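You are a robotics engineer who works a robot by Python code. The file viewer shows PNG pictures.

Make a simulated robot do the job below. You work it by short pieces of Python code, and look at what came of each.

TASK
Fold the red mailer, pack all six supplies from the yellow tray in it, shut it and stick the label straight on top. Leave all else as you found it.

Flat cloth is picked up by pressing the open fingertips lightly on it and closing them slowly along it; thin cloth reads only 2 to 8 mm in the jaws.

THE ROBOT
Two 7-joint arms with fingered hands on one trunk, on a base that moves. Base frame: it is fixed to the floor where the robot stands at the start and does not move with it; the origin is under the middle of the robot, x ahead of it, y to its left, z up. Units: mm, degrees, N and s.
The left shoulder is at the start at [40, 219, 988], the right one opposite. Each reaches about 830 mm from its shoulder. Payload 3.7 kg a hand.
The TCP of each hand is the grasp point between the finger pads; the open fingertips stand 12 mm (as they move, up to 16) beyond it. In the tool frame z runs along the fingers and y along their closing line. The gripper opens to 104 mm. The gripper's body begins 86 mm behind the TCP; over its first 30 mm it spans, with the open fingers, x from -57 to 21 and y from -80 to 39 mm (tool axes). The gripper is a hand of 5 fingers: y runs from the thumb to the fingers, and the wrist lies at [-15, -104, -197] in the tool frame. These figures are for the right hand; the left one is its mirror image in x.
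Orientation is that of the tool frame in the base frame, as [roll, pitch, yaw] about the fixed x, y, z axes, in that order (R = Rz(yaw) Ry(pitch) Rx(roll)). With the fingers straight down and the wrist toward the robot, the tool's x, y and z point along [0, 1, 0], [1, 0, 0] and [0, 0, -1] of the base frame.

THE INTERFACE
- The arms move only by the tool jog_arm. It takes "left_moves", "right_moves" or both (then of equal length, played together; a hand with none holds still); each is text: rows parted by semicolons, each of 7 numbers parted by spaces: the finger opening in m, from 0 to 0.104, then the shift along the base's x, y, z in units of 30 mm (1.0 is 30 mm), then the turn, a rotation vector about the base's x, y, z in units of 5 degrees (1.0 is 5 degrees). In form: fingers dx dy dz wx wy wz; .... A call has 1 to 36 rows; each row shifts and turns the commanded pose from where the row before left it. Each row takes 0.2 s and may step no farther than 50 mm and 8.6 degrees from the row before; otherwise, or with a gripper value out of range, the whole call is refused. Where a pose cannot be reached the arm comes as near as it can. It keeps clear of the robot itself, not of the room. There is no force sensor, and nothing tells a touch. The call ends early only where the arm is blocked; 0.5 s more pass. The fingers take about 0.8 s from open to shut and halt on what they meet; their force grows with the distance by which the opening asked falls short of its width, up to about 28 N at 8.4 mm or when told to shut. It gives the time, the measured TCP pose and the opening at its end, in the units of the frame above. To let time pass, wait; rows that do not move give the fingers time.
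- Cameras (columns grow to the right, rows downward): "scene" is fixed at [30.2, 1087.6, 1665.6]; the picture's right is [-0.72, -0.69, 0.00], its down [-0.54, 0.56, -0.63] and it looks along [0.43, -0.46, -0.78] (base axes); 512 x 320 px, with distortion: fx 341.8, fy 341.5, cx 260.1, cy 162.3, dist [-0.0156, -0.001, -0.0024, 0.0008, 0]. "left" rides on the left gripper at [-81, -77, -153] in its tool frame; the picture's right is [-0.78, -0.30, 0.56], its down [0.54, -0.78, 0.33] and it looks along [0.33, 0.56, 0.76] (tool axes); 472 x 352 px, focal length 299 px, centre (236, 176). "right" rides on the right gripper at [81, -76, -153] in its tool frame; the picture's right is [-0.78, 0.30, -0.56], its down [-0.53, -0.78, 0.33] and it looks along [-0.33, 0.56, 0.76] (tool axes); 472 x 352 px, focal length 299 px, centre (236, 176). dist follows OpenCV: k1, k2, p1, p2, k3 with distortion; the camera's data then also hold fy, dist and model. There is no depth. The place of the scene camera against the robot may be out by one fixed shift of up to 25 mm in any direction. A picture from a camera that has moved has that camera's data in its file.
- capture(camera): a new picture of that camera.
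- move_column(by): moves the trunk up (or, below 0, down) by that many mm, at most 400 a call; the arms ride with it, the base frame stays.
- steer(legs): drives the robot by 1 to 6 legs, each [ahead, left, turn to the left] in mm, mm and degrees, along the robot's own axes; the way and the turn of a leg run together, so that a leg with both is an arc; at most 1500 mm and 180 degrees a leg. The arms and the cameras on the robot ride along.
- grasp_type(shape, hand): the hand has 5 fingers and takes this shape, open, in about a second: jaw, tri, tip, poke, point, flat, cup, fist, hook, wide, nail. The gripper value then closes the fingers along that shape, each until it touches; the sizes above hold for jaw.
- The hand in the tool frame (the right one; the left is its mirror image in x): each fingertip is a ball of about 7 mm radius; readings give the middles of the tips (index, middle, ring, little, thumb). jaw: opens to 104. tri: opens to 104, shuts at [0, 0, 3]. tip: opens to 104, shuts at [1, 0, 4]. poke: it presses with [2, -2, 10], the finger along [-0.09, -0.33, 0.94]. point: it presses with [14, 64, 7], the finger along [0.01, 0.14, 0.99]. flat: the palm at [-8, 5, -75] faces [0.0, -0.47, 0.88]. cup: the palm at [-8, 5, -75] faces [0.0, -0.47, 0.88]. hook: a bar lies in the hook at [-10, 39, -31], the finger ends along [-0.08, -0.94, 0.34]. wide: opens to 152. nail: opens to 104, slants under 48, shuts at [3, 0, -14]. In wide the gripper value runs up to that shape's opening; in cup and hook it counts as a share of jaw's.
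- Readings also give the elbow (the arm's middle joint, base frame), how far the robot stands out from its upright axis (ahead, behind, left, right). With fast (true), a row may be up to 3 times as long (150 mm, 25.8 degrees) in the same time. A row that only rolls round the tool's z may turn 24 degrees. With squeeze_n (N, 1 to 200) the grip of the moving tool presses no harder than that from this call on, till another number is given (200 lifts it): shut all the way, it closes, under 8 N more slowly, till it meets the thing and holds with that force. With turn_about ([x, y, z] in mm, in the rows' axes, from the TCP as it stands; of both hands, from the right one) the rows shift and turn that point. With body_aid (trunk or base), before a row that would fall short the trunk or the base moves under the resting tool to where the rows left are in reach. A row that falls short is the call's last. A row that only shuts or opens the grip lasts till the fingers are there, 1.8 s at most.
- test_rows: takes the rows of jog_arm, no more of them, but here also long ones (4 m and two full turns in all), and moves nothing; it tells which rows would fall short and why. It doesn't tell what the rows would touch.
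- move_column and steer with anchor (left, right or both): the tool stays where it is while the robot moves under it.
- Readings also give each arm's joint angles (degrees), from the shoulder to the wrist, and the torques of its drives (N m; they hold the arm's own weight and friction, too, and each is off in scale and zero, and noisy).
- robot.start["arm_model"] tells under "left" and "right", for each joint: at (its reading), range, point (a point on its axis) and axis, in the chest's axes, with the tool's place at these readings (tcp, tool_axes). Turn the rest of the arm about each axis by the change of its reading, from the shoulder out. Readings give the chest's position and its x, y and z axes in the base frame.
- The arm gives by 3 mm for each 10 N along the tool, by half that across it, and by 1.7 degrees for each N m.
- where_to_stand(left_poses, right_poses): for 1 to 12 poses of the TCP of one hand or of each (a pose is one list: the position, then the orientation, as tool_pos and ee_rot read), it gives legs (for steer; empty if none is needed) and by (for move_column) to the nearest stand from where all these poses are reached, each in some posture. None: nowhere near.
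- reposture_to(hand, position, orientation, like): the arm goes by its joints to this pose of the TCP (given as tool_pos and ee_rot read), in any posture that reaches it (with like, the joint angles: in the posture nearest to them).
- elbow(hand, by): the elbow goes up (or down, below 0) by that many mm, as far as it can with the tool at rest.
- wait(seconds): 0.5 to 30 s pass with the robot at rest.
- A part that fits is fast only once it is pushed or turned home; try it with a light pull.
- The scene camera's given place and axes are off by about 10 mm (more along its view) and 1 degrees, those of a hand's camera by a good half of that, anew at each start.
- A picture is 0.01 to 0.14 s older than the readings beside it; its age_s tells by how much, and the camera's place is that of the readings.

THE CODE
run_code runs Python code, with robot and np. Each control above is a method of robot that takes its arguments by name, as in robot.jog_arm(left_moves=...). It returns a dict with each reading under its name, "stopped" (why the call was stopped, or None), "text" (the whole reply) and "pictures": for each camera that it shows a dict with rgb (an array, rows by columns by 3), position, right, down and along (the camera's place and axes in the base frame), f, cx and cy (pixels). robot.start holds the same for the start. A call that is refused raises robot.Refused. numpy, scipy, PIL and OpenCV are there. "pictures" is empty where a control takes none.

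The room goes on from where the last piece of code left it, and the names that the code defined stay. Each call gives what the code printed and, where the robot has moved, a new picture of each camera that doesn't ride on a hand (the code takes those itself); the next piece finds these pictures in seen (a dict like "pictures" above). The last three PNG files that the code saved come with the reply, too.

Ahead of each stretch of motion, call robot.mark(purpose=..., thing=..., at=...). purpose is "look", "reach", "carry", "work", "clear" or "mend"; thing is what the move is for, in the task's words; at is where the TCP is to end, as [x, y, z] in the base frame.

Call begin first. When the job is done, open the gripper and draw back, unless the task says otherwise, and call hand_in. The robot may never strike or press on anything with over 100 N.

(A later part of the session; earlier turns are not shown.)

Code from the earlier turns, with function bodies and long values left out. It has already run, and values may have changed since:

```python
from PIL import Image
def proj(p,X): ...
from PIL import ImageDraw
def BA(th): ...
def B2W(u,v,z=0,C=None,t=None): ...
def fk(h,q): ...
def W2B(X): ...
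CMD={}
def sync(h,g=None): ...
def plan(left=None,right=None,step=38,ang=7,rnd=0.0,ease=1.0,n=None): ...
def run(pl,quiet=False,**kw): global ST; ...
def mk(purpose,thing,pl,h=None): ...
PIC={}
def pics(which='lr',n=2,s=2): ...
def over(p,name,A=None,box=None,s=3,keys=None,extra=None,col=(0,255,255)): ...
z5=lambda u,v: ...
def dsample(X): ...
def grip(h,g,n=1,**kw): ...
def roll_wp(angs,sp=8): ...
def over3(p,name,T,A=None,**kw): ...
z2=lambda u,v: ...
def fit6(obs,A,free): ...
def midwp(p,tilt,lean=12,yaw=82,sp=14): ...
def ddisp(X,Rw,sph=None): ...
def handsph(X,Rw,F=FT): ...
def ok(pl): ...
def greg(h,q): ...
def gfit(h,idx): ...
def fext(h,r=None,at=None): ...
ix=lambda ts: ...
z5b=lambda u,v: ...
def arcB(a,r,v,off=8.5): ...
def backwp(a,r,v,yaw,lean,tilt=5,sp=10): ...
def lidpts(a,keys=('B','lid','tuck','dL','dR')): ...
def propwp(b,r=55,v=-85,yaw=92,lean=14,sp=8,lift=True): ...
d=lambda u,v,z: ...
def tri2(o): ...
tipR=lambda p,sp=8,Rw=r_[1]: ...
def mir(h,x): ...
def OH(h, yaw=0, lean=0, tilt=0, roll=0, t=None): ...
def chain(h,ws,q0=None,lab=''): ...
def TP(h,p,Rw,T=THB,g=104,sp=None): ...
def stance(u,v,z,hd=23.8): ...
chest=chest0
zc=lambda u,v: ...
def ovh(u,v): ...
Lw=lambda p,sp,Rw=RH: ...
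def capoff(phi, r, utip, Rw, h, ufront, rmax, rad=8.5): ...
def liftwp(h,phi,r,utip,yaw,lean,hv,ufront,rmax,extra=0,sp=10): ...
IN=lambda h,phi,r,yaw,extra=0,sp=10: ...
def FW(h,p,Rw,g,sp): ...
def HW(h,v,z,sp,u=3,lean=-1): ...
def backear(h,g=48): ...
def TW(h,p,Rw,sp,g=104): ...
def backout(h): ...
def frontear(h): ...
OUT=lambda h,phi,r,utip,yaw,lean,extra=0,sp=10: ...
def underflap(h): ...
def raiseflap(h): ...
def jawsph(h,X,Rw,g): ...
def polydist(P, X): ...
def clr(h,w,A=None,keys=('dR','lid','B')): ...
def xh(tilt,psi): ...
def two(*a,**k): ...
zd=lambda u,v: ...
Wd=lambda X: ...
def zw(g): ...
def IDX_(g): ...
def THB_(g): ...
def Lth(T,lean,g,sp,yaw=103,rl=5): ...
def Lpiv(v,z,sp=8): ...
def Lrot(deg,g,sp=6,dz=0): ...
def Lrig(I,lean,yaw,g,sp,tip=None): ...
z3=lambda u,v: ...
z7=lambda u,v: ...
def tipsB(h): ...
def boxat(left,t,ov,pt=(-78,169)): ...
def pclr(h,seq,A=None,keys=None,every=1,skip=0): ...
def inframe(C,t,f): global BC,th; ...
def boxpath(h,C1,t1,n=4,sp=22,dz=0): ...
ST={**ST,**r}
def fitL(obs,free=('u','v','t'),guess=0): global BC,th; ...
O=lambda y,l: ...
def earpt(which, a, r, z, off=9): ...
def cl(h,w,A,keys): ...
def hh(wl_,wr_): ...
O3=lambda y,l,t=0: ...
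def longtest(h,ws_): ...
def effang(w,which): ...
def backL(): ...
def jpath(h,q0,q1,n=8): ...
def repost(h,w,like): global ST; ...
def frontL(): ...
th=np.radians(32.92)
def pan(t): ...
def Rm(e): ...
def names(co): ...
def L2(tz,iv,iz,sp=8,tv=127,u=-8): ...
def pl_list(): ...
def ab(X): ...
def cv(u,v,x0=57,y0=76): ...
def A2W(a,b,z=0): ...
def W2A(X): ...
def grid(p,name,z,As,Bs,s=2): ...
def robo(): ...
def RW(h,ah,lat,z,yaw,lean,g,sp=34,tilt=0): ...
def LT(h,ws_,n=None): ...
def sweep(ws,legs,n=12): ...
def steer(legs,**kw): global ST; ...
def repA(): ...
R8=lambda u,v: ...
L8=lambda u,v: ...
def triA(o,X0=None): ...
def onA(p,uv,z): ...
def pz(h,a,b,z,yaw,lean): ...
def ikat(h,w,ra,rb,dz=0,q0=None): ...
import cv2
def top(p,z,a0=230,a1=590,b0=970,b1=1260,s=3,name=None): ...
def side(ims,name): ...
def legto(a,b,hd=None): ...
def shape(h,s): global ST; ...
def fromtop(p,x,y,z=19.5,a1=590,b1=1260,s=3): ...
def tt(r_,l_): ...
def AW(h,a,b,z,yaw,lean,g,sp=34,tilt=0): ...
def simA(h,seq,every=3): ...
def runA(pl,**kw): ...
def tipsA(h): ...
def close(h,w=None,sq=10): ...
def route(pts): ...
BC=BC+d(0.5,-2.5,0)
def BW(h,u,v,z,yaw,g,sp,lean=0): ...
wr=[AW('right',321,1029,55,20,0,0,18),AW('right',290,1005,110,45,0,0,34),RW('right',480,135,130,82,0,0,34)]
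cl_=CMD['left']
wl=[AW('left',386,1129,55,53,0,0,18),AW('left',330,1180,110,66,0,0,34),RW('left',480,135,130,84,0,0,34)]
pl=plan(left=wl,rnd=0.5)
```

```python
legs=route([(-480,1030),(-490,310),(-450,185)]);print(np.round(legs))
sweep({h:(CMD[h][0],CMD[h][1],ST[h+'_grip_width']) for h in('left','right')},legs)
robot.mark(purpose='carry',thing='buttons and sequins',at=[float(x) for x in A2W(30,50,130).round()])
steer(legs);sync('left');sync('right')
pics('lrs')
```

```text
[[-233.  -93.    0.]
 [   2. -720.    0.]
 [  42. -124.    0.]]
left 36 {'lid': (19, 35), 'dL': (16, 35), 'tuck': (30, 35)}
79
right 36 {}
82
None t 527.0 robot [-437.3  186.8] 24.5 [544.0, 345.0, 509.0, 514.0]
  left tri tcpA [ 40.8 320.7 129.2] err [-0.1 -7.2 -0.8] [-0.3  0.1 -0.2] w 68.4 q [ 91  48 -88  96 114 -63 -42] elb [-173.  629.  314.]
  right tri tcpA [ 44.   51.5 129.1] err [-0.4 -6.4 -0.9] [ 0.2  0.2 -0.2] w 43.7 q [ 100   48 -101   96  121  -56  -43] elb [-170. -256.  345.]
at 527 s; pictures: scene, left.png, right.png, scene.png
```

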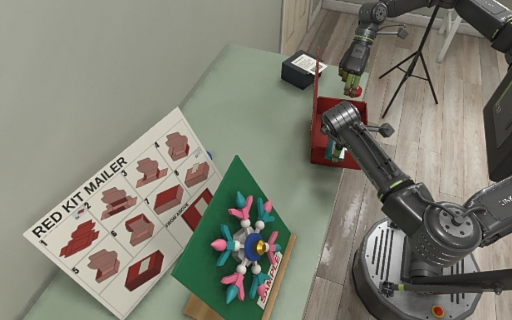

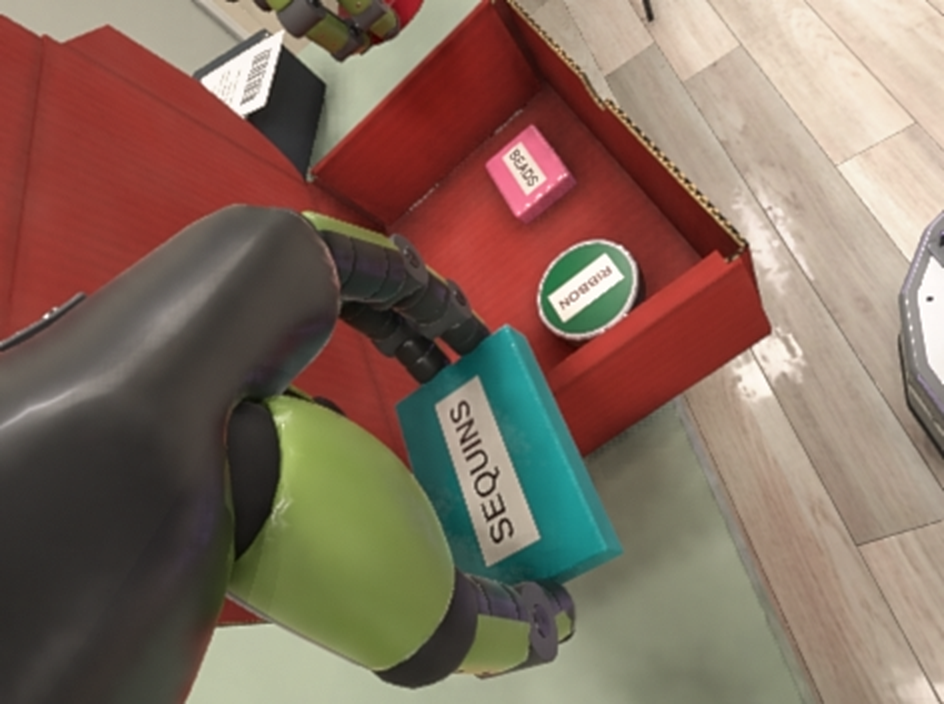

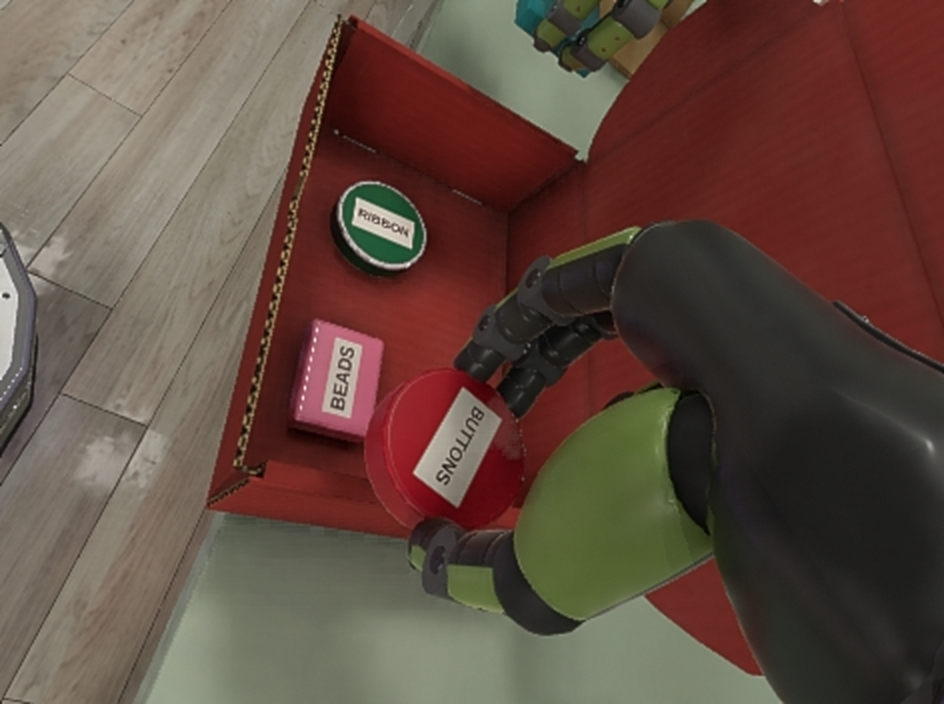

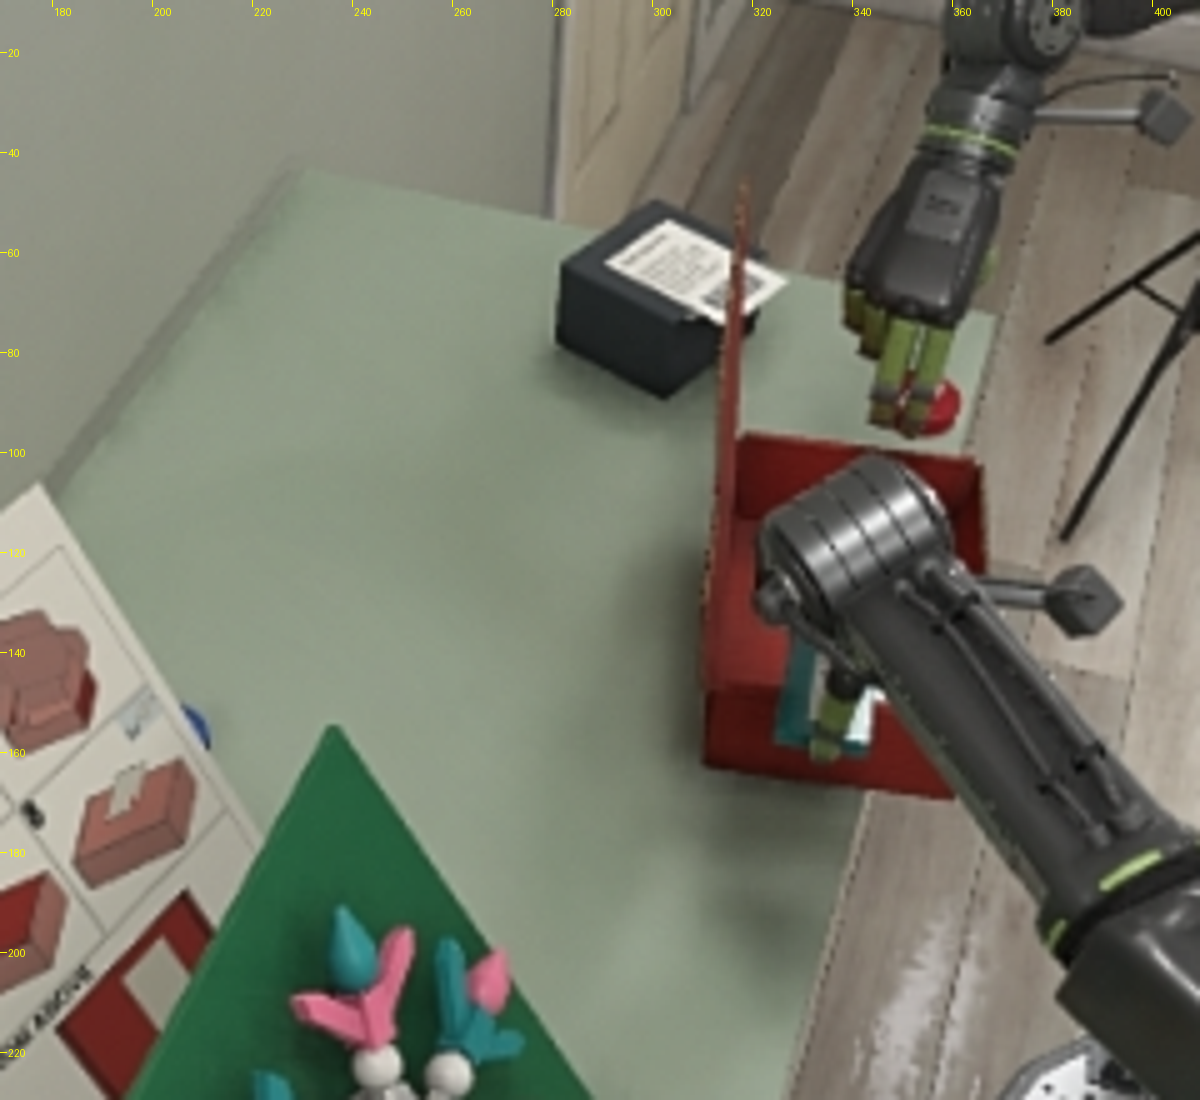

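```python
print(W2B(CMD['right'][0]).round(),W2B(CMD['left'][0]).round())
wr=[BW('right',20,-50,100,90,0,30),BW('right',24,-47,40,90,0,26),BW('right',24,-47,13.5,90,0,14)]
pl=plan(right=wr,rnd=0.5)
pclr('right',[(w[0],w[1],44) for w in pl['right']]);pclr('right',[(w[0],w[1],58) for w in pl['right']])
print([hh((CMD['left'][0],CMD['left'][1],72),(w[0],w[1],44)) for w in pl['right']])
def topB(p,z,u0=-100,u1=110,v0=-135,v1=135,s=3,name=None):
    uu,vv=np.meshgrid(np.arange(u1,u0,-1/s),np.arange(v1,v0,-1/s),indexing='ij')
    X=np.stack([uu,vv,np.full_like(uu,z)],-1).reshape(-1,3)@BA(th).T+BC;uv=proj(p,X).reshape(*uu.shape,2).astype(np.float32)
    im=Image.fromarray(cv2.remap(p['rgb'],uv[...,0],uv[...,1],cv2.INTER_CUBIC));dr=ImageDraw.Draw(im);st=20 if s<6 else 10
    for a in range(int(np.ceil(u0/st))*st,int(u1),st): y=(u1-a)*s;dr.line([0,y,8,y],fill=(0,255,255));dr.text((10,y-5),str(a),fill=(0,255,255))
    for b in range(int(np.ceil(v0/st))*st,int(v1),st): x=(v1-b)*s;dr.line([x,0,x,8],fill=(0,255,255));dr.text((x-12,10),str(b),fill=(0,255,255))
    if name: im.save(name)
    return im
side([topB(PIC['l'],13,s=2.5),topB(PIC['r'],13,s=2.5)],'t.png')
over(PIC['r'],'o.png',s=2)
```

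```text
[ -21. -111.  126.] [ 18. 155. 126.]
right 8 {'base': (0, 7), 'B': (2, 7), 'lid': (3, 7), 'tuck': (22, 4), 'eFR': (23, 7), 'eBR': (10, 7), 'oR': (15, 7), 'iR': (12, 7), 'dR': (12, 7), 'tab': (5, 7)}
right 8 {'base': (0, 7), 'B': (2, 7), 'lid': (3, 7), 'tuck': (22, 4), 'eFR': (20, 7), 'eBR': (5, 7), 'oR': (10, 7), 'iR': (7, 7), 'dR': (12, 7), 'tab': (5, 7)}
[138, 113, 94, 95, 102, 109, 116, 118]
at 527 s; pictures: t.png, o.png
```

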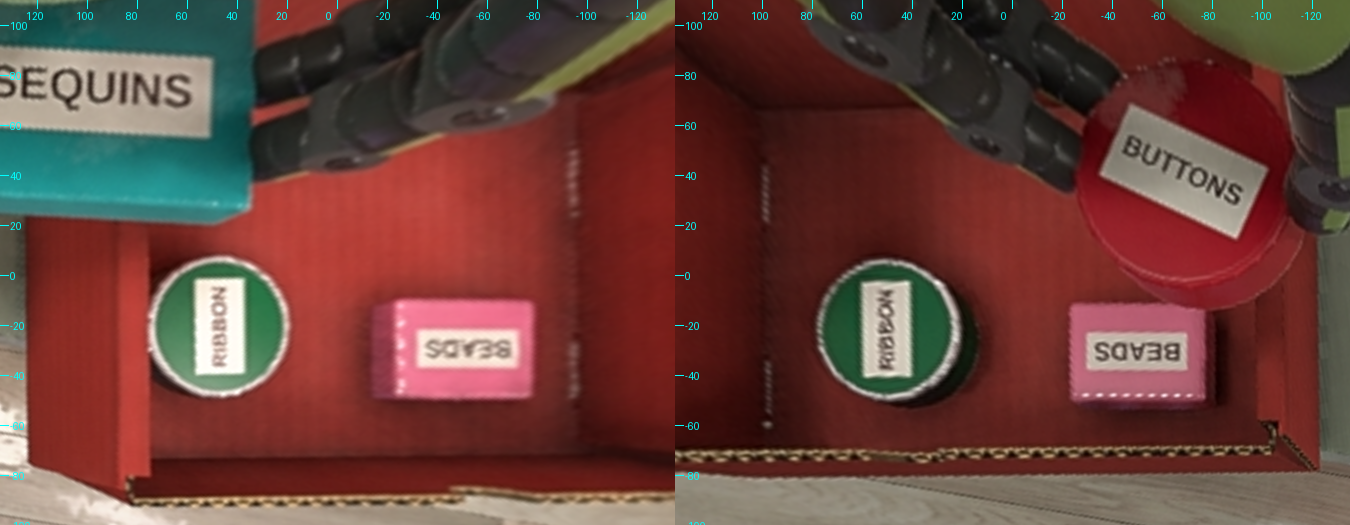

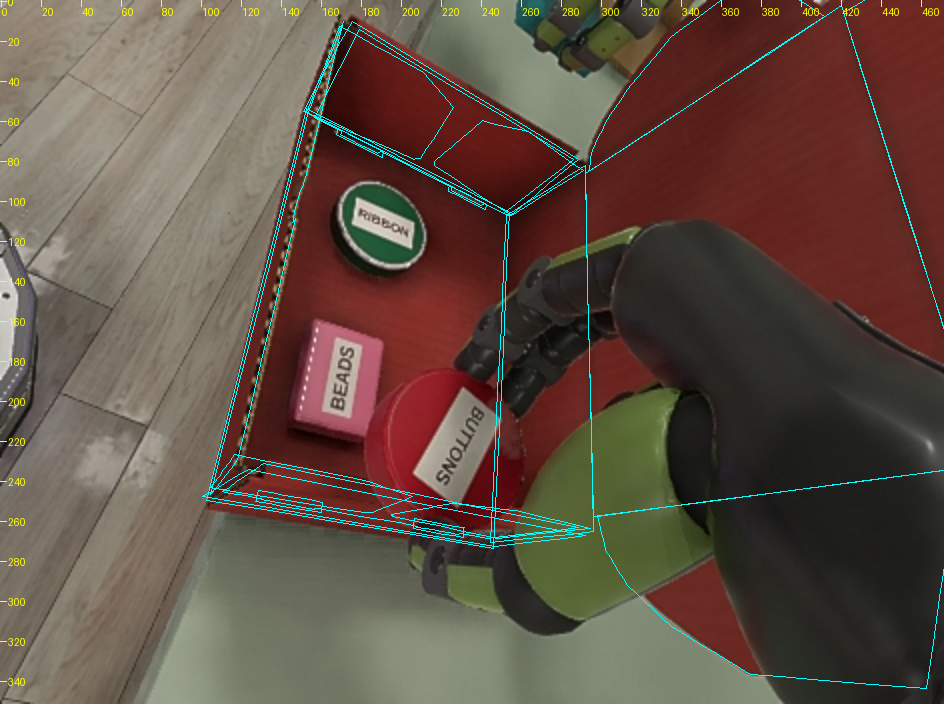

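```python
def BT(h,u,v,z,yaw,g,sp,lean=0,tilt=0): return (B2W(u,v,z),OH(h,yaw,lean,tilt),g,sp)
wr=[BT('right',18,-50,100,90,0,30,0,-4),BT('right',25,-48,40,90,0,26,0,-4),BT('right',25,-48,15,90,0,14,0,-4)]
pl=plan(right=wr,rnd=0.5)
pclr('right',[(w[0],w[1],44) for w in pl['right']]);pclr('right',[(w[0],w[1],58) for w in pl['right']])
ok(pl);mk('carry','buttons',pl);run(pl)
print(tipsB('right')[[0,1,4]],fext('right').round(1))
pics('lr')
```

```text
right 8 {'base': (2, 7), 'B': (3, 7), 'lid': (7, 7), 'tuck': (32, 4), 'eFR': (20, 7), 'eBR': (9, 7), 'oR': (14, 7), 'iR': (11, 7), 'dR': (23, 7), 'tab': (7, 7)}
right 8 {'base': (2, 7), 'B': (3, 7), 'lid': (7, 7), 'tuck': (32, 4), 'eFR': (17, 7), 'eBR': (4, 7), 'oR': (9, 7), 'iR': (6, 7), 'dR': (23, 7), 'tab': (7, 7)}
t 528.9
left tri tcpB [ 18.9 158.  127.1] err [0.7 2.9 1. ] [-0.1 -0.1  0. ] w 68.5 idx [  8.1 116.2 123.5] thb [ 21.  200.5 123.7] q [ 91  48 -88  96 115 -64 -42] elb [-147.  494.  307.]
right tri tcpB [ 23.  -45.6  14.8] err [-2.   2.4 -0.2] [-0.  -0.2 -0.1] w 43.8 idx [ 14.7 -15.7  10.2] thb [ 23.7 -75.3  11.9] q [  86   31 -100   79  121  -54  -66] elb [-217. -316.  281.]
[[ 14.7 -15.7  10.2]
 [ 32.  -18.1  11.3]
 [ 23.7 -75.3  11.9]] [-0.8  0.8  2.6]
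at 529 s; pictures: scene, left.png, right.png
```

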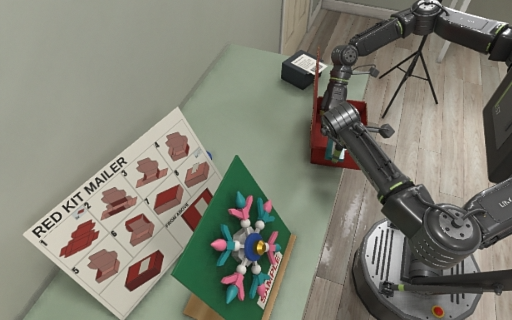

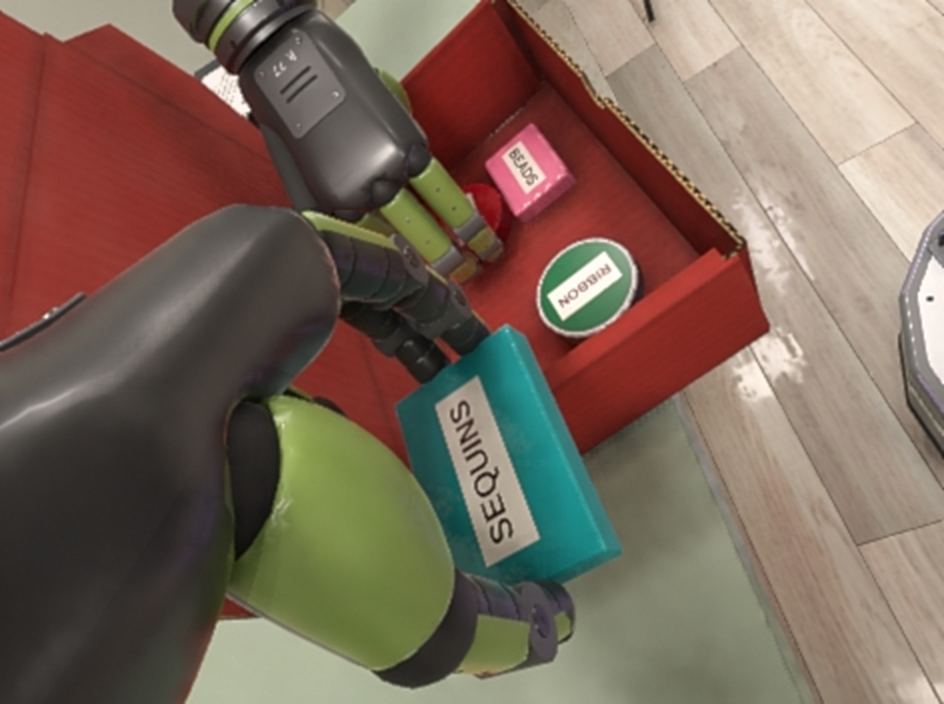

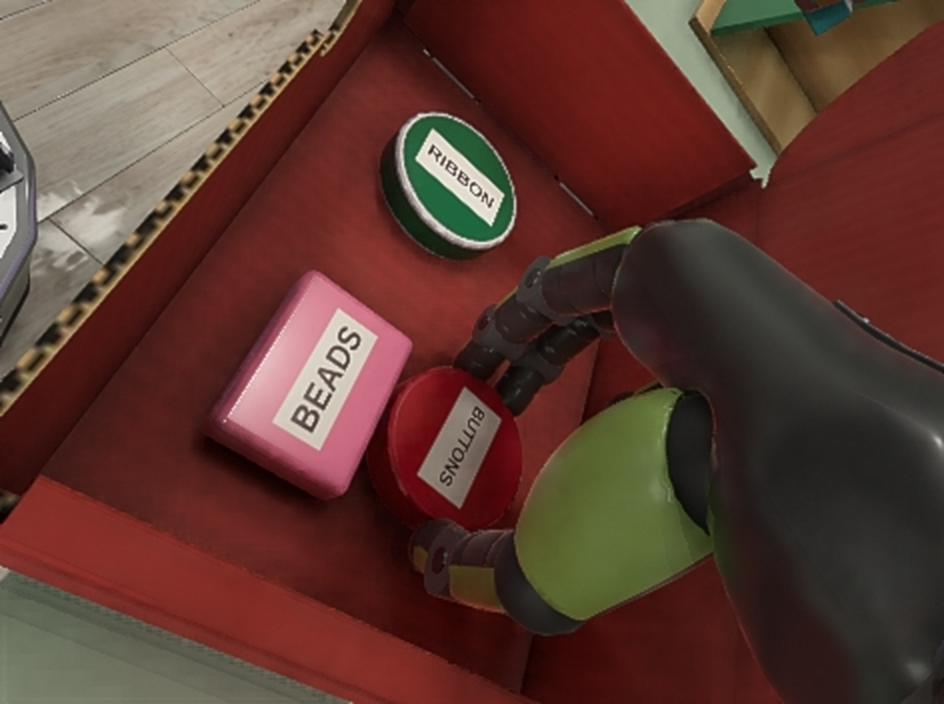

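```python
robot.mark(purpose='clear',thing='buttons',at=[float(x) for x in CMD['right'][0].round()])
grip('right',60,quiet=True)
wr=[BT('right',24,-47,50,90,60,24,0,-4),BT('right',15,-52,105,90,60,32,0,-3),RW('right',465,135,130,82,0,60,34)]
cl_=CMD['left']
wl=[(cl_[0]+[0,0,.5],cl_[1],cl_[2],0.17),BT('left',26,44,100,90,0,30,0,-9),BT('left',33,37,55,90,0,24,0,-9)]
pl=plan(left=wl,right=wr,rnd=0.5)
print([hh((a[0],a[1],72),b) for a,b in zip(pl['left'],pl['right'])])
pclr('right',pl['right']);pclr('left',[(w[0],w[1],72) for w in pl['left']])
pclr('left',[BT('left',33,37,16,90,84,24,0,-9)[:3]])
ok(pl);mk('carry','sequins',pl,'left');run(pl)
pics('lr')
side([topB(PIC['l'],13,s=2.5),topB(PIC['r'],13,s=2.5)],'t.png')
```

```text
[111, 103, 96, 78, 47, 21, 12, 23, 44, 56]
right 10 {'base': (10, 0), 'B': (4, 0), 'lid': (8, 0), 'tuck': (32, 2), 'eFR': (19, 0), 'eBR': (5, 0), 'oR': (9, 0), 'iR': (6, 0), 'dR': (23, 0), 'tab': (14, 0)}
left 10 {'B': (4, 9), 'lid': (2, 9), 'tuck': (31, 4), 'eFL': (39, 8), 'eBL': (19, 8), 'oL': (22, 7), 'iL': (19, 7), 'dL': (21, 0)}
left 1 {'base': (3, 0), 'B': (-3, 0), 'lid': (4, 0), 'eFL': (22, 0), 'eBL': (7, 0), 'oL': (10, 0), 'iL': (7, 0), 'dL': (28, 0), 'tab': (7, 0)}
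t 532.7
left tri tcpB [34.1 38.4 53.9] err [ 1.1  1.4 -1.1] [ 0.1 -0.2 -0.2] w 68.1 idx [25.8 -3.8 48.7] thb [33.4 81.3 51.4] q [ 87  31 -96  92  94 -45 -26] elb [-101.  410.  293.]
right tri tcpB [ -36.4 -102.7  125.1] err [-1.5 -0.1 -1.8] [-0.2 -0.   0.1] w 59.4 idx [-34.6 -63.9 120.9] thb [ -46.9 -139.1  121.4] q [ 100   49 -101  100  118  -55  -40] elb [-287. -382.  346.]
at 533 s; pictures: scene, left.png, right.png, t.png
```

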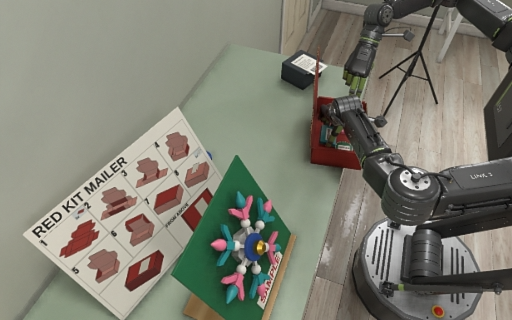

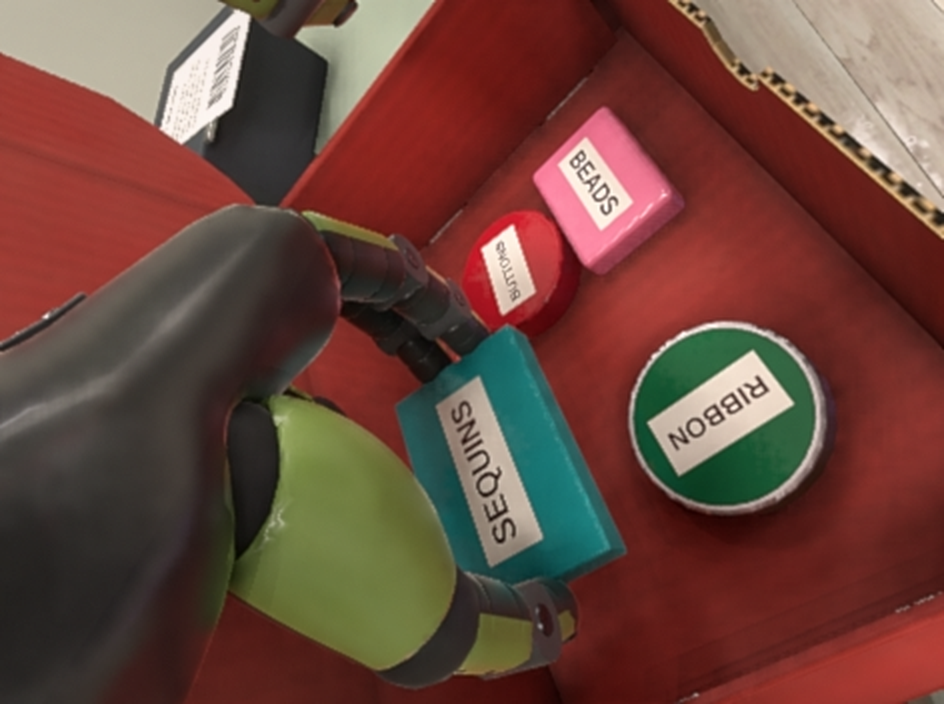

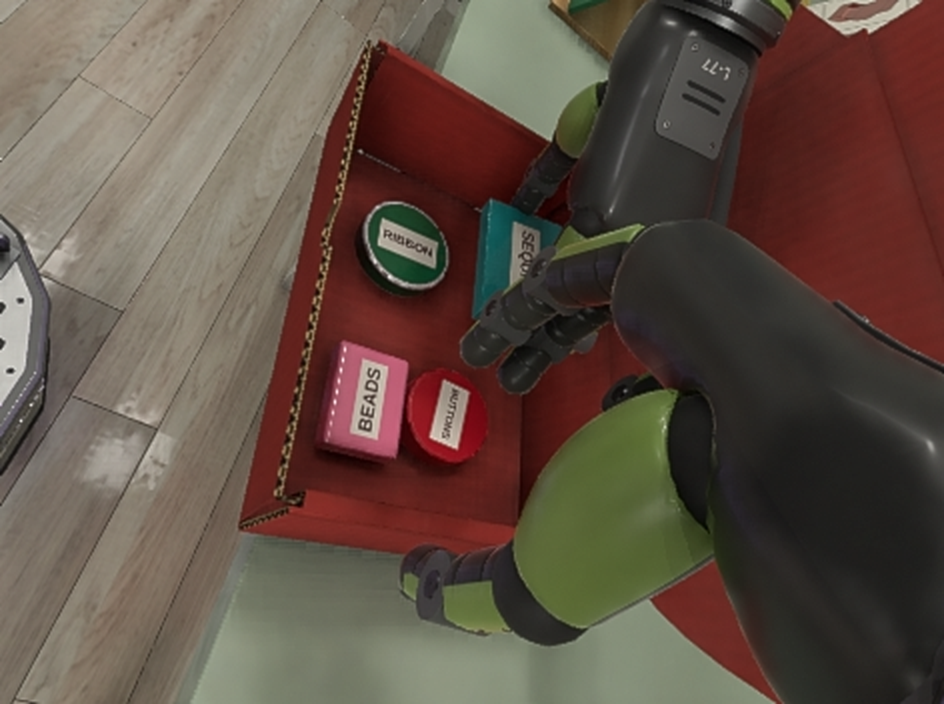

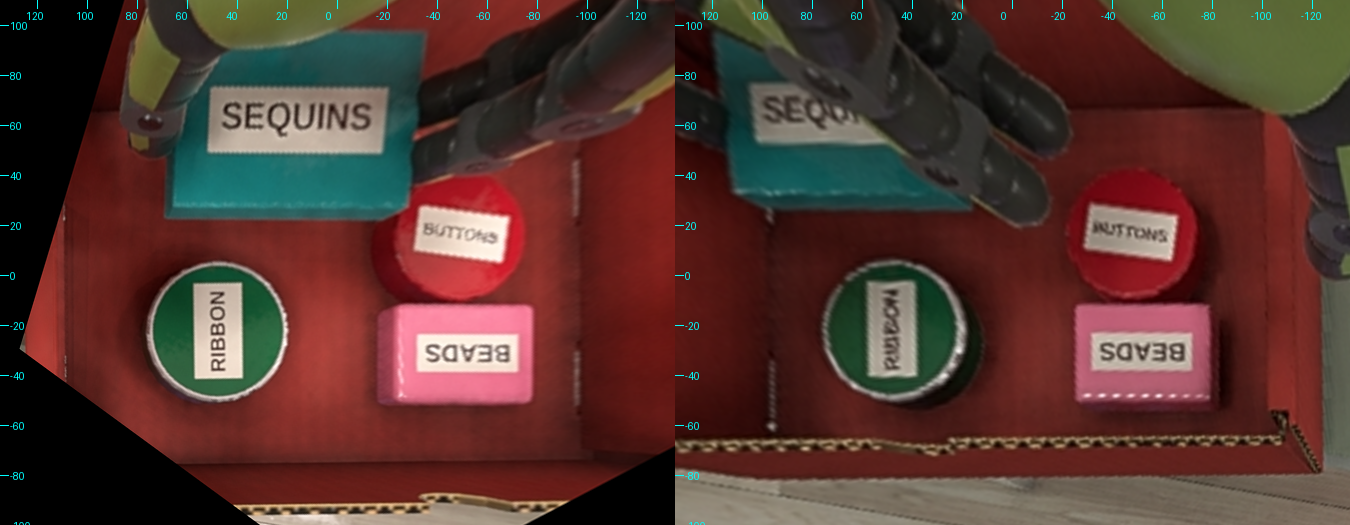

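```python
pl=plan(left=[BT('left',31,37,16,90,0,14,0,-8)])
pclr('left',[(w[0],w[1],72) for w in pl['left']])
mk('carry','sequins',pl);run(pl);print(fext('left').round(1))
pics('l')
```

```text
left 4 {'base': (3, 3), 'B': (-1, 3), 'lid': (2, 0), 'tuck': (34, 0), 'eFL': (24, 3), 'eBL': (11, 3), 'oL': (14, 3), 'iL': (11, 2), 'dL': (27, 3), 'tab': (7, 3)}
t 533.8
left tri tcpB [32.9 36.9 16.1] err [ 1.9 -0.1  0.1] [ 0.  -0.4  0.1] w 69.7 idx [25.8 -5.7 11.2] thb [31.9 79.8 13.5] q [ 84  31 -96  91  92 -43 -27] elb [-102.  410.  265.]
right tri tcpB [ -37.2 -101.9  125.6] err [-2.3  0.7 -1.3] [-0.1  0.   0.2] w 59.4 idx [-35.5 -63.2 121.4] thb [ -47.7 -138.4  121.9] q [ 102   49 -101  100  120  -56  -40] elb [-288. -383.  340.]
[ 0.1 -0.2 -0. ]
at 534 s; pictures: scene, left.png
```

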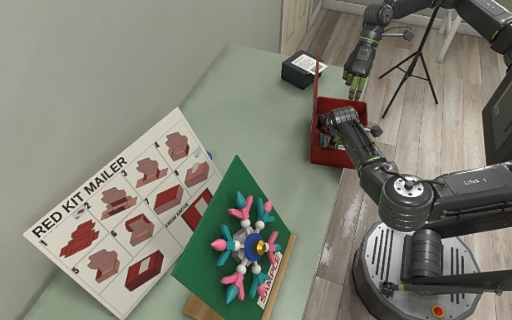

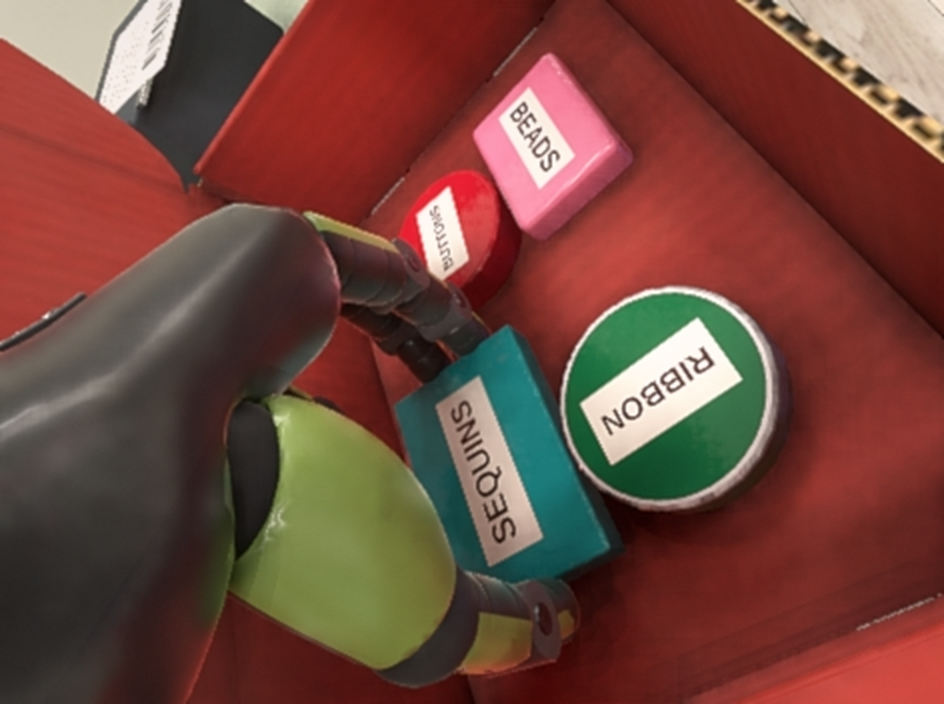

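```python
robot.mark(purpose='clear',thing='sequins',at=[float(x) for x in CMD['left'][0].round()])
grip('left',84,quiet=True)
wl=[BT('left',29,38,50,90,84,24,0,-8),BT('left',18,48,105,90,80,32,0,-5),RW('left',465,135,130,84,0,56,34)]
pl=plan(left=wl,rnd=0.5)
pclr('left',pl['left']);ok(pl);mk('clear','sequins',pl);run(pl)
pics('lr')
side([topB(PIC['l'],13,s=2.5),topB(PIC['r'],13,s=2.5)],'t.png')
```

```text
left 8 {'base': (14, 0), 'B': (1, 0), 'lid': (6, 1), 'tuck': (36, 1), 'eFL': (24, 0), 'eBL': (9, 0), 'oL': (11, 0), 'iL': (8, 0), 'dL': (29, 0), 'tab': (19, 0)}
t 537.2
left tri tcpB [  3.8 164.8 127.7] err [-0.8  0.3  0.8] [-0.  -0.2 -0.1] w 58.1 idx [ -7.  127.3 123.9] thb [  5.4 199.6 125.1] q [ 91  51 -87 100 114 -64 -40] elb [-155.  504.  308.]
right tri tcpB [ -36.9 -101.5  125.6] err [-2.   1.1 -1.3] [-0.2  0.1  0.2] w 59.4 idx [-35.2 -62.8 121.4] thb [ -47.4 -137.9  121.9] q [ 101   49 -101  100  119  -56  -40] elb [-285. -385.  345.]
at 537 s; pictures: scene, left.png, right.png, t.png
```

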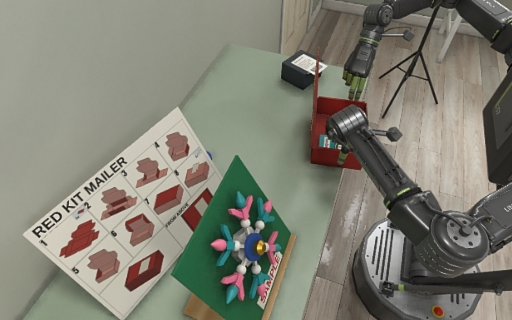

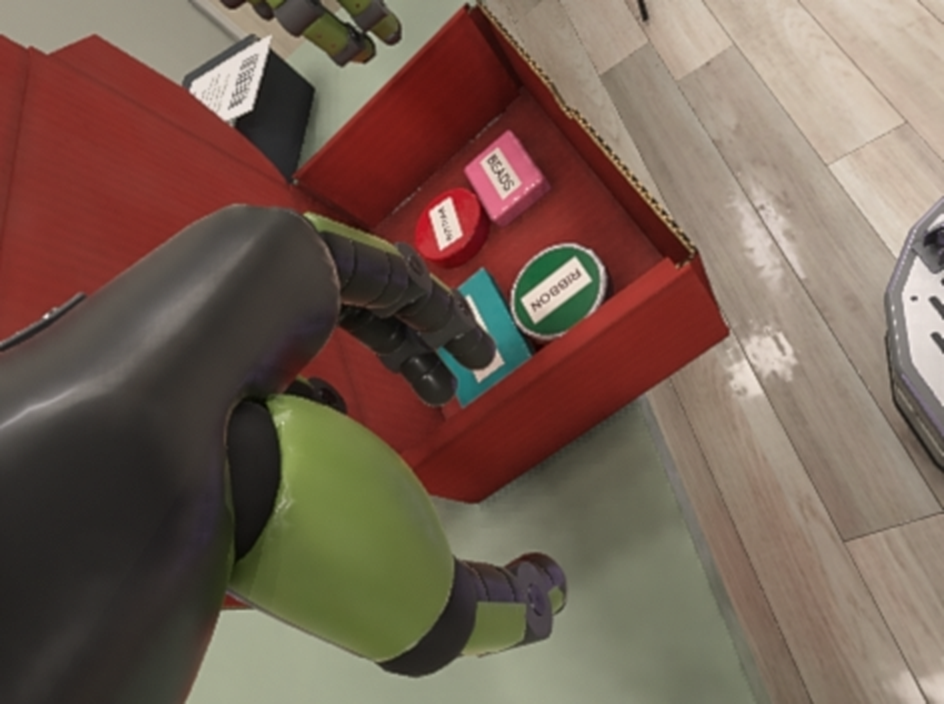

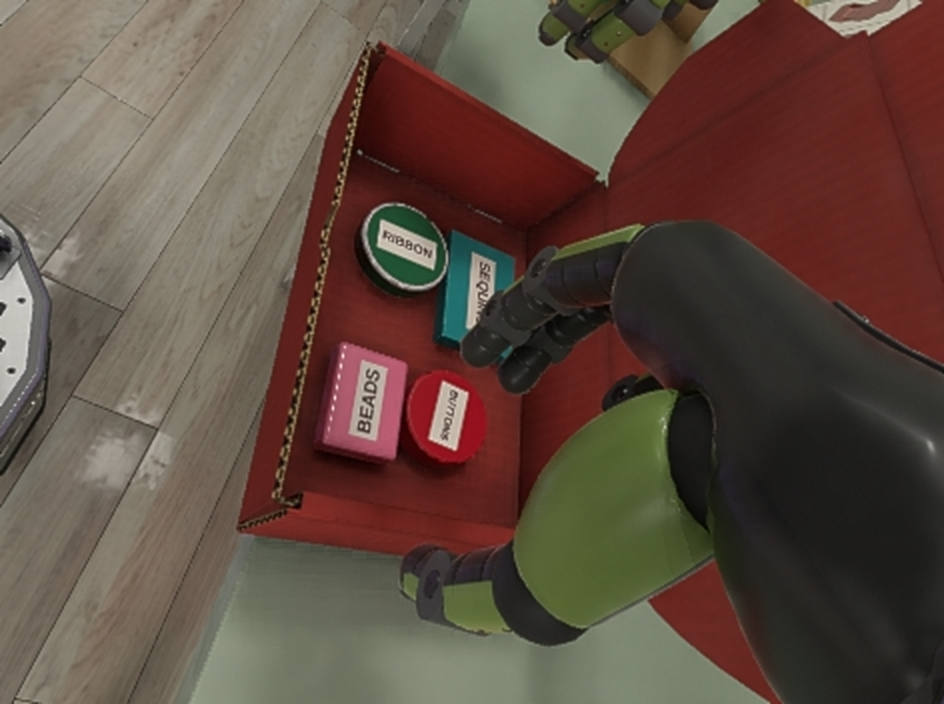

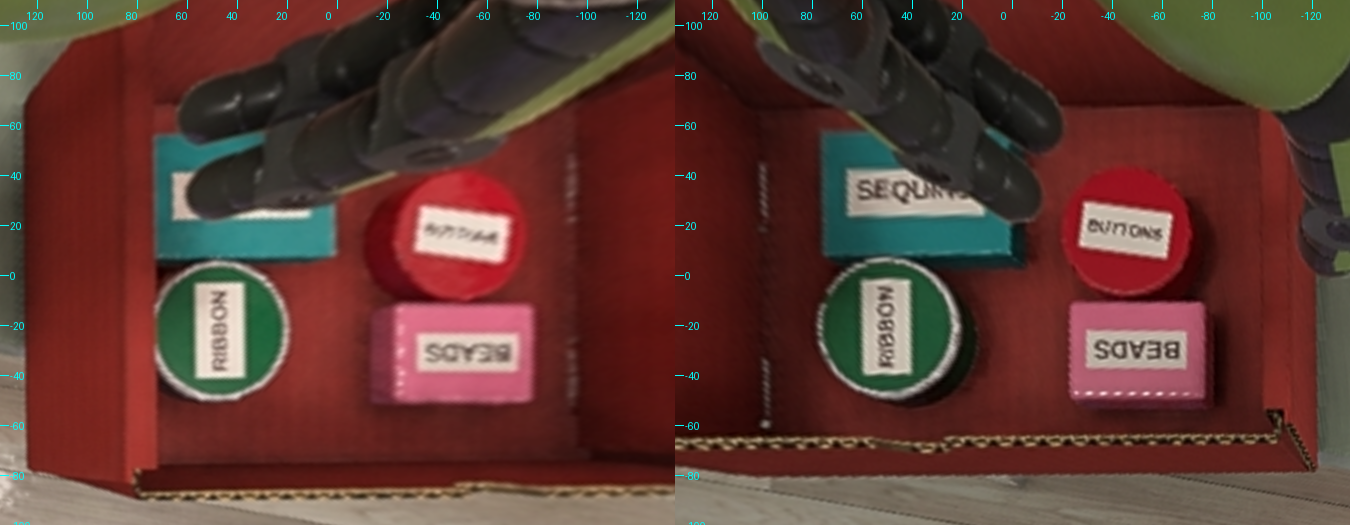

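```python
def armA(h,q,ra,rb):
    c_,A__=chest();o,_=robo();c2=c_-o+A2W(ra,rb,-850.5);x,Rr,ps,ax=fk(h,q);P=ps@A__.T+c2
    pts=np.vstack([np.linspace(P[1],P[3],8),np.linspace(P[3],P[5],8)]);return round(dsample(pts)),W2A(P[3]).round()
qR=np.array(ST['right_joint angles']);qL=np.array(ST['left_joint angles'])
for ra,rb in [(-246,1119),(-200,1135),(-160,1135),(-160,1165),(-180,1160)]:
    print(ra,rb,armA('right',qR,ra,rb))
    for h,w,q0 in(('right',AW('right',499,1118,17,65,0,50),[80,25,-90,70,90,-50,0]),('left',AW('left',528,1194,24,45,0,50),[80,25,-90,70,90,-50,0])):
        q,e,el=ikat(h,w,ra,rb,q0=q0);print('   ',h,q,e,el,armA(h,q,ra,rb)[0])
```

```text
-246 1119 (94, array([ 18., 670., 344.]))
    right [ 79 -10 -65   2  96 -56 -65] 71 [102. 970. 256.] 189
    left [ 80  -5 -68   2  95 -50 -50] 65 [ 105. 1288.  258.] 486
-200 1135 (80, array([ 64., 686., 344.]))
    right [ 80  -7 -59   5  90 -60 -63] 24 [152. 971. 259.] 181
    left [ 81  -6 -62   2  87 -53 -48] 22 [ 152. 1299.  266.] 497
-160 1135 (69, array([104., 686., 344.]))
    right [ 74   2 -58  28  82 -63 -49] 0 [192. 920. 227.] 124
    left [ 74   7 -61  34  75 -57 -27] 0 [ 187. 1374.  227.] 530
-160 1165 (79, array([104., 716., 344.]))
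    right [ 73   6 -57  33  82 -65 -50] 0 [190. 925. 221.] 132
    left [ 75   3 -62  31  75 -56 -26] 0 [ 190. 1380.  232.] 531
-180 1160 (83, array([ 84., 711., 344.]))
    right [ 78  -3 -49  12  79 -64 -61] 5 [175. 970. 251.] 179
    left [ 81  -9 -55   2  79 -53 -45] 6 [ 170. 1313.  270.] 501
at 537 s; pictures: none, as the robot has not moved
```

```python
legs=route([(-490,300),(-480,1060),(-165,1165)]);print(np.round(legs))
sweep({h:(CMD[h][0],CMD[h][1],ST[h+'_grip_width']) for h in('left','right')},legs)
print([armA('right',qR,-480+315*s,1060+105*s)[0] for s in np.linspace(0,1,6)])
robot.mark(purpose='reach',thing='jar and star',at=[float(x) for x in A2W(300,1300,130).round()])
steer(legs);sync('left');sync('right')
pics('lr')
side([top(PIC['l'],14,430,590,1040,1250,3.5),top(PIC['r'],14,430,590,1040,1250,3.5)],'t.png')
```

```text
[[-51. 114.   0.]
 [ 20. 760.   0.]
 [316. 101.   0.]]
left 36 {'lid': (39, 0), 'dL': (35, 0)}
97
right 36 {}
90
[240, 193, 155, 124, 99, 80]
None t 545.0 robot [-181.7 1181. ] 24.6 [528.0, 347.0, 521.0, 517.0]
  left tri tcpA [ 279.6 1322.1  130.2] err [-1.7 -0.6  0.2] [ 0.1  0.1 -0. ] w 55.7 q [ 91  51 -87 100 114 -64 -40] elb [  71. 1634.  309.]
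  right tri tcpA [ 283.2 1052.1  129.1] err [-2.  -0.7 -0.9] [-0.2 -0.1  0.2] w 59.4 q [ 101   49 -101  100  119  -56  -40] elb [ 79. 734. 345.]
at 545 s; pictures: scene, left.png, right.png, t.png
```

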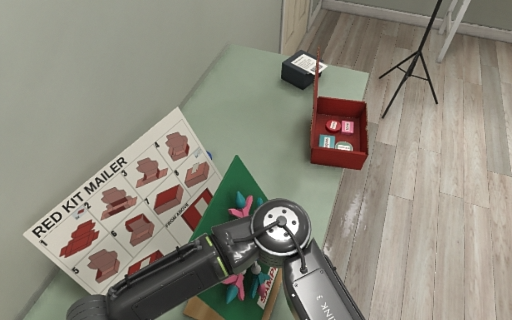

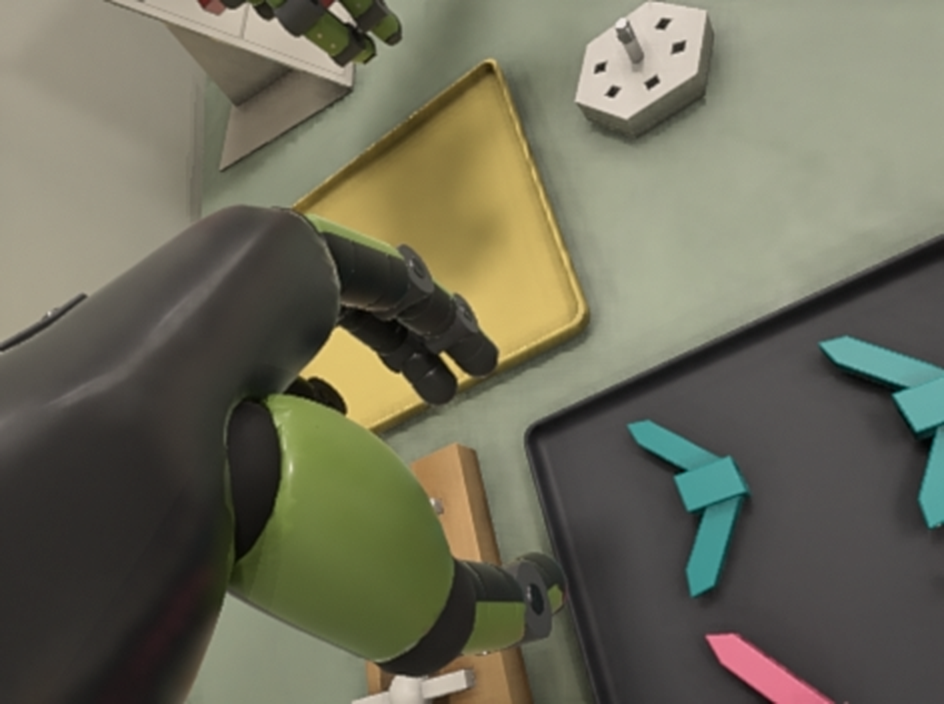

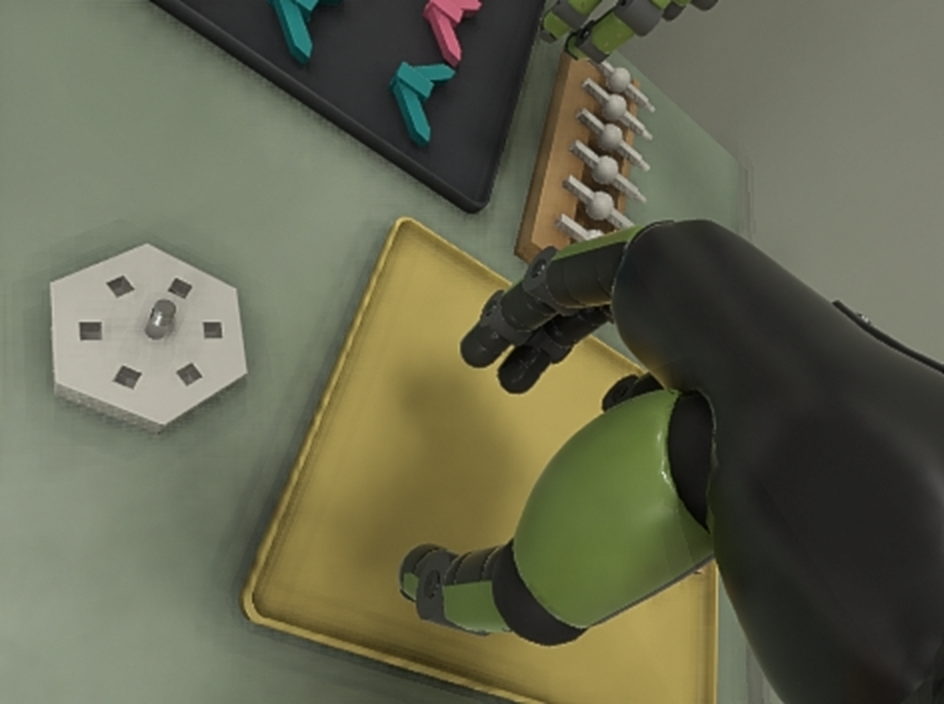

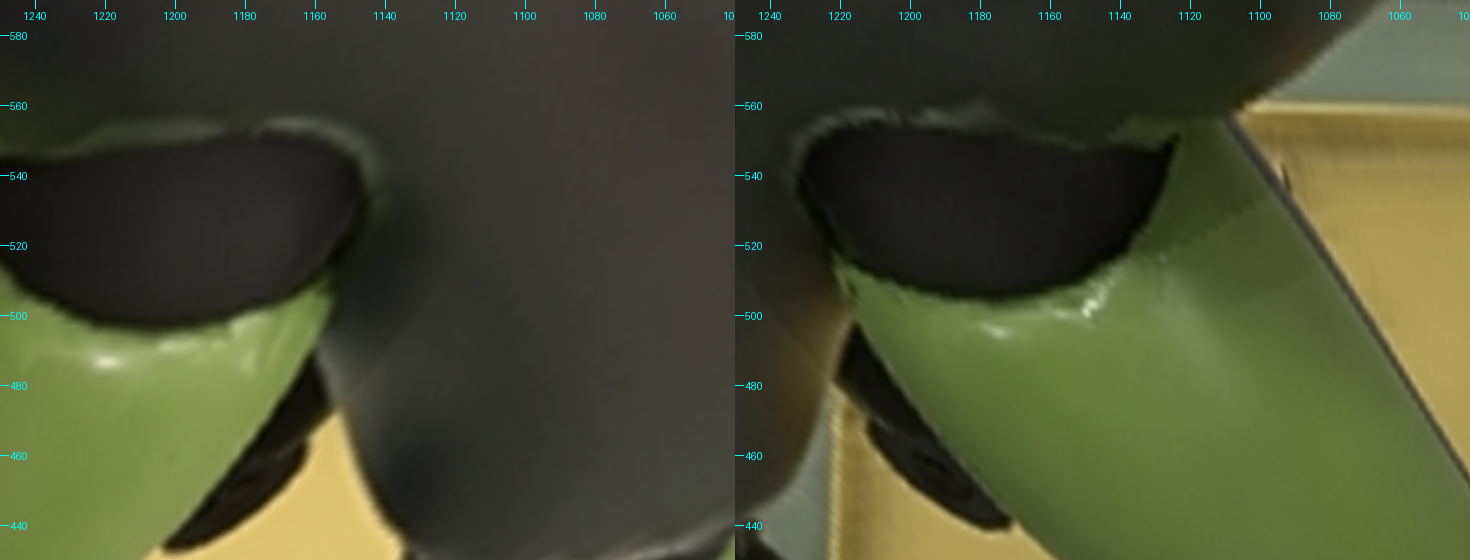

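```python
for y in (45,38,30):
    print(y,LT('left',[AW('left',470,1220,115,y+8,0,52),AW('left',528,1194,62,y,0,52),AW('left',528,1194,23,y,0,52)]),ikat('left',AW('left',528,1194,23,y,0,52),-181.7,1181,q0=[80,25,-90,70,90,-50,0]))
for y,a,b in ((65,499,1118),(28,510,1108),(-5,507.5,1121)):
    print(y,LT('right',[AW('right',450,1090,100,y+8,0,52),AW('right',a,b,50,y,0,52),AW('right',a,b,16,y,0,52)]),ikat('right',AW('right',a,b,16,y,0,52),-181.7,1181,q0=[80,25,-90,70,90,-50,0]))
print(ST['chest position'])
```

```text
45 row 2, 3 (row 2: the arm is stretched (array([ 81, -11, -58,   2,  80, -52, -43]), 10, array([ 167., 1322.,  268.]))
38 row 3 (row 3: the arm is stretched (array([ 80,  -9, -58,   8,  73, -50, -30]), 2, array([ 168., 1330.,  261.]))
30 ok (array([ 77,  -4, -66,  22,  68, -50,  -9]), 0, array([ 170., 1358.,  244.]))
65 row 3 (row 3: the arm is stretched (array([ 79,  -3, -47,   8,  79, -65, -65]), 2, array([177., 987., 257.]))
28 ok (array([ 72,  12, -67,  47,  62, -54,   4]), 0, array([165., 909., 215.]))
-5 ok (array([ 74,   8, -74,  51,  40, -65,  53]), 0, array([170., 936., 221.]))
[-242.6, 1179.0, 1155.8]
at 545 s; pictures: scene
```

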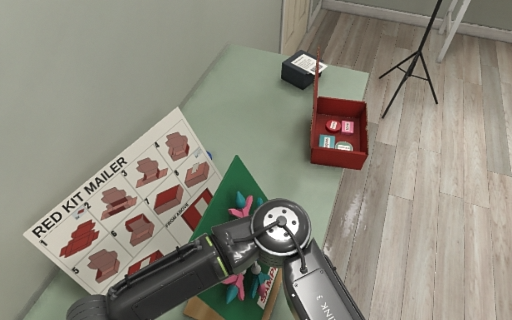

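```python
wl=[AW('left',470,1208,112,33,0,52,40),AW('left',526,1194,62,25,0,52,28)]
pl=plan(left=wl,rnd=0.7)
print([hh(w,CMD['right']) for w in pl['left']])
ok(pl);mk('reach','jar',pl);runA(pl)
pics('l');P_jar=PIC['l']
side([top(PIC['l'],26,480,580,1150,1240,6),top(PIC['l'],14,480,580,1150,1240,6)],'t.png')
top(PIC['l'],13.8,440,570,1050,1180,6,'t2.png')
```

```text
[145, 136, 130, 133, 136, 139, 117, 103, 92, 89, 91]
t 548.4
  left tri tcpA [ 525.5 1193.7   63.5] err [-0.5 -0.3  1.5] [0.3 0.1 0. ] w 52.2 q [ 88   1 -96  33  89 -48   8] elb [ 175. 1385.  288.]
  right tri tcpA [ 282.7 1050.9  128.7] err [-0.4 -1.2 -0.4] [0.1 0.  0. ] w 59.4 q [ 102   49 -101  100  119  -56  -40] elb [ 80. 732. 345.]
at 548 s; pictures: scene, left.png, t.png, t2.png
```

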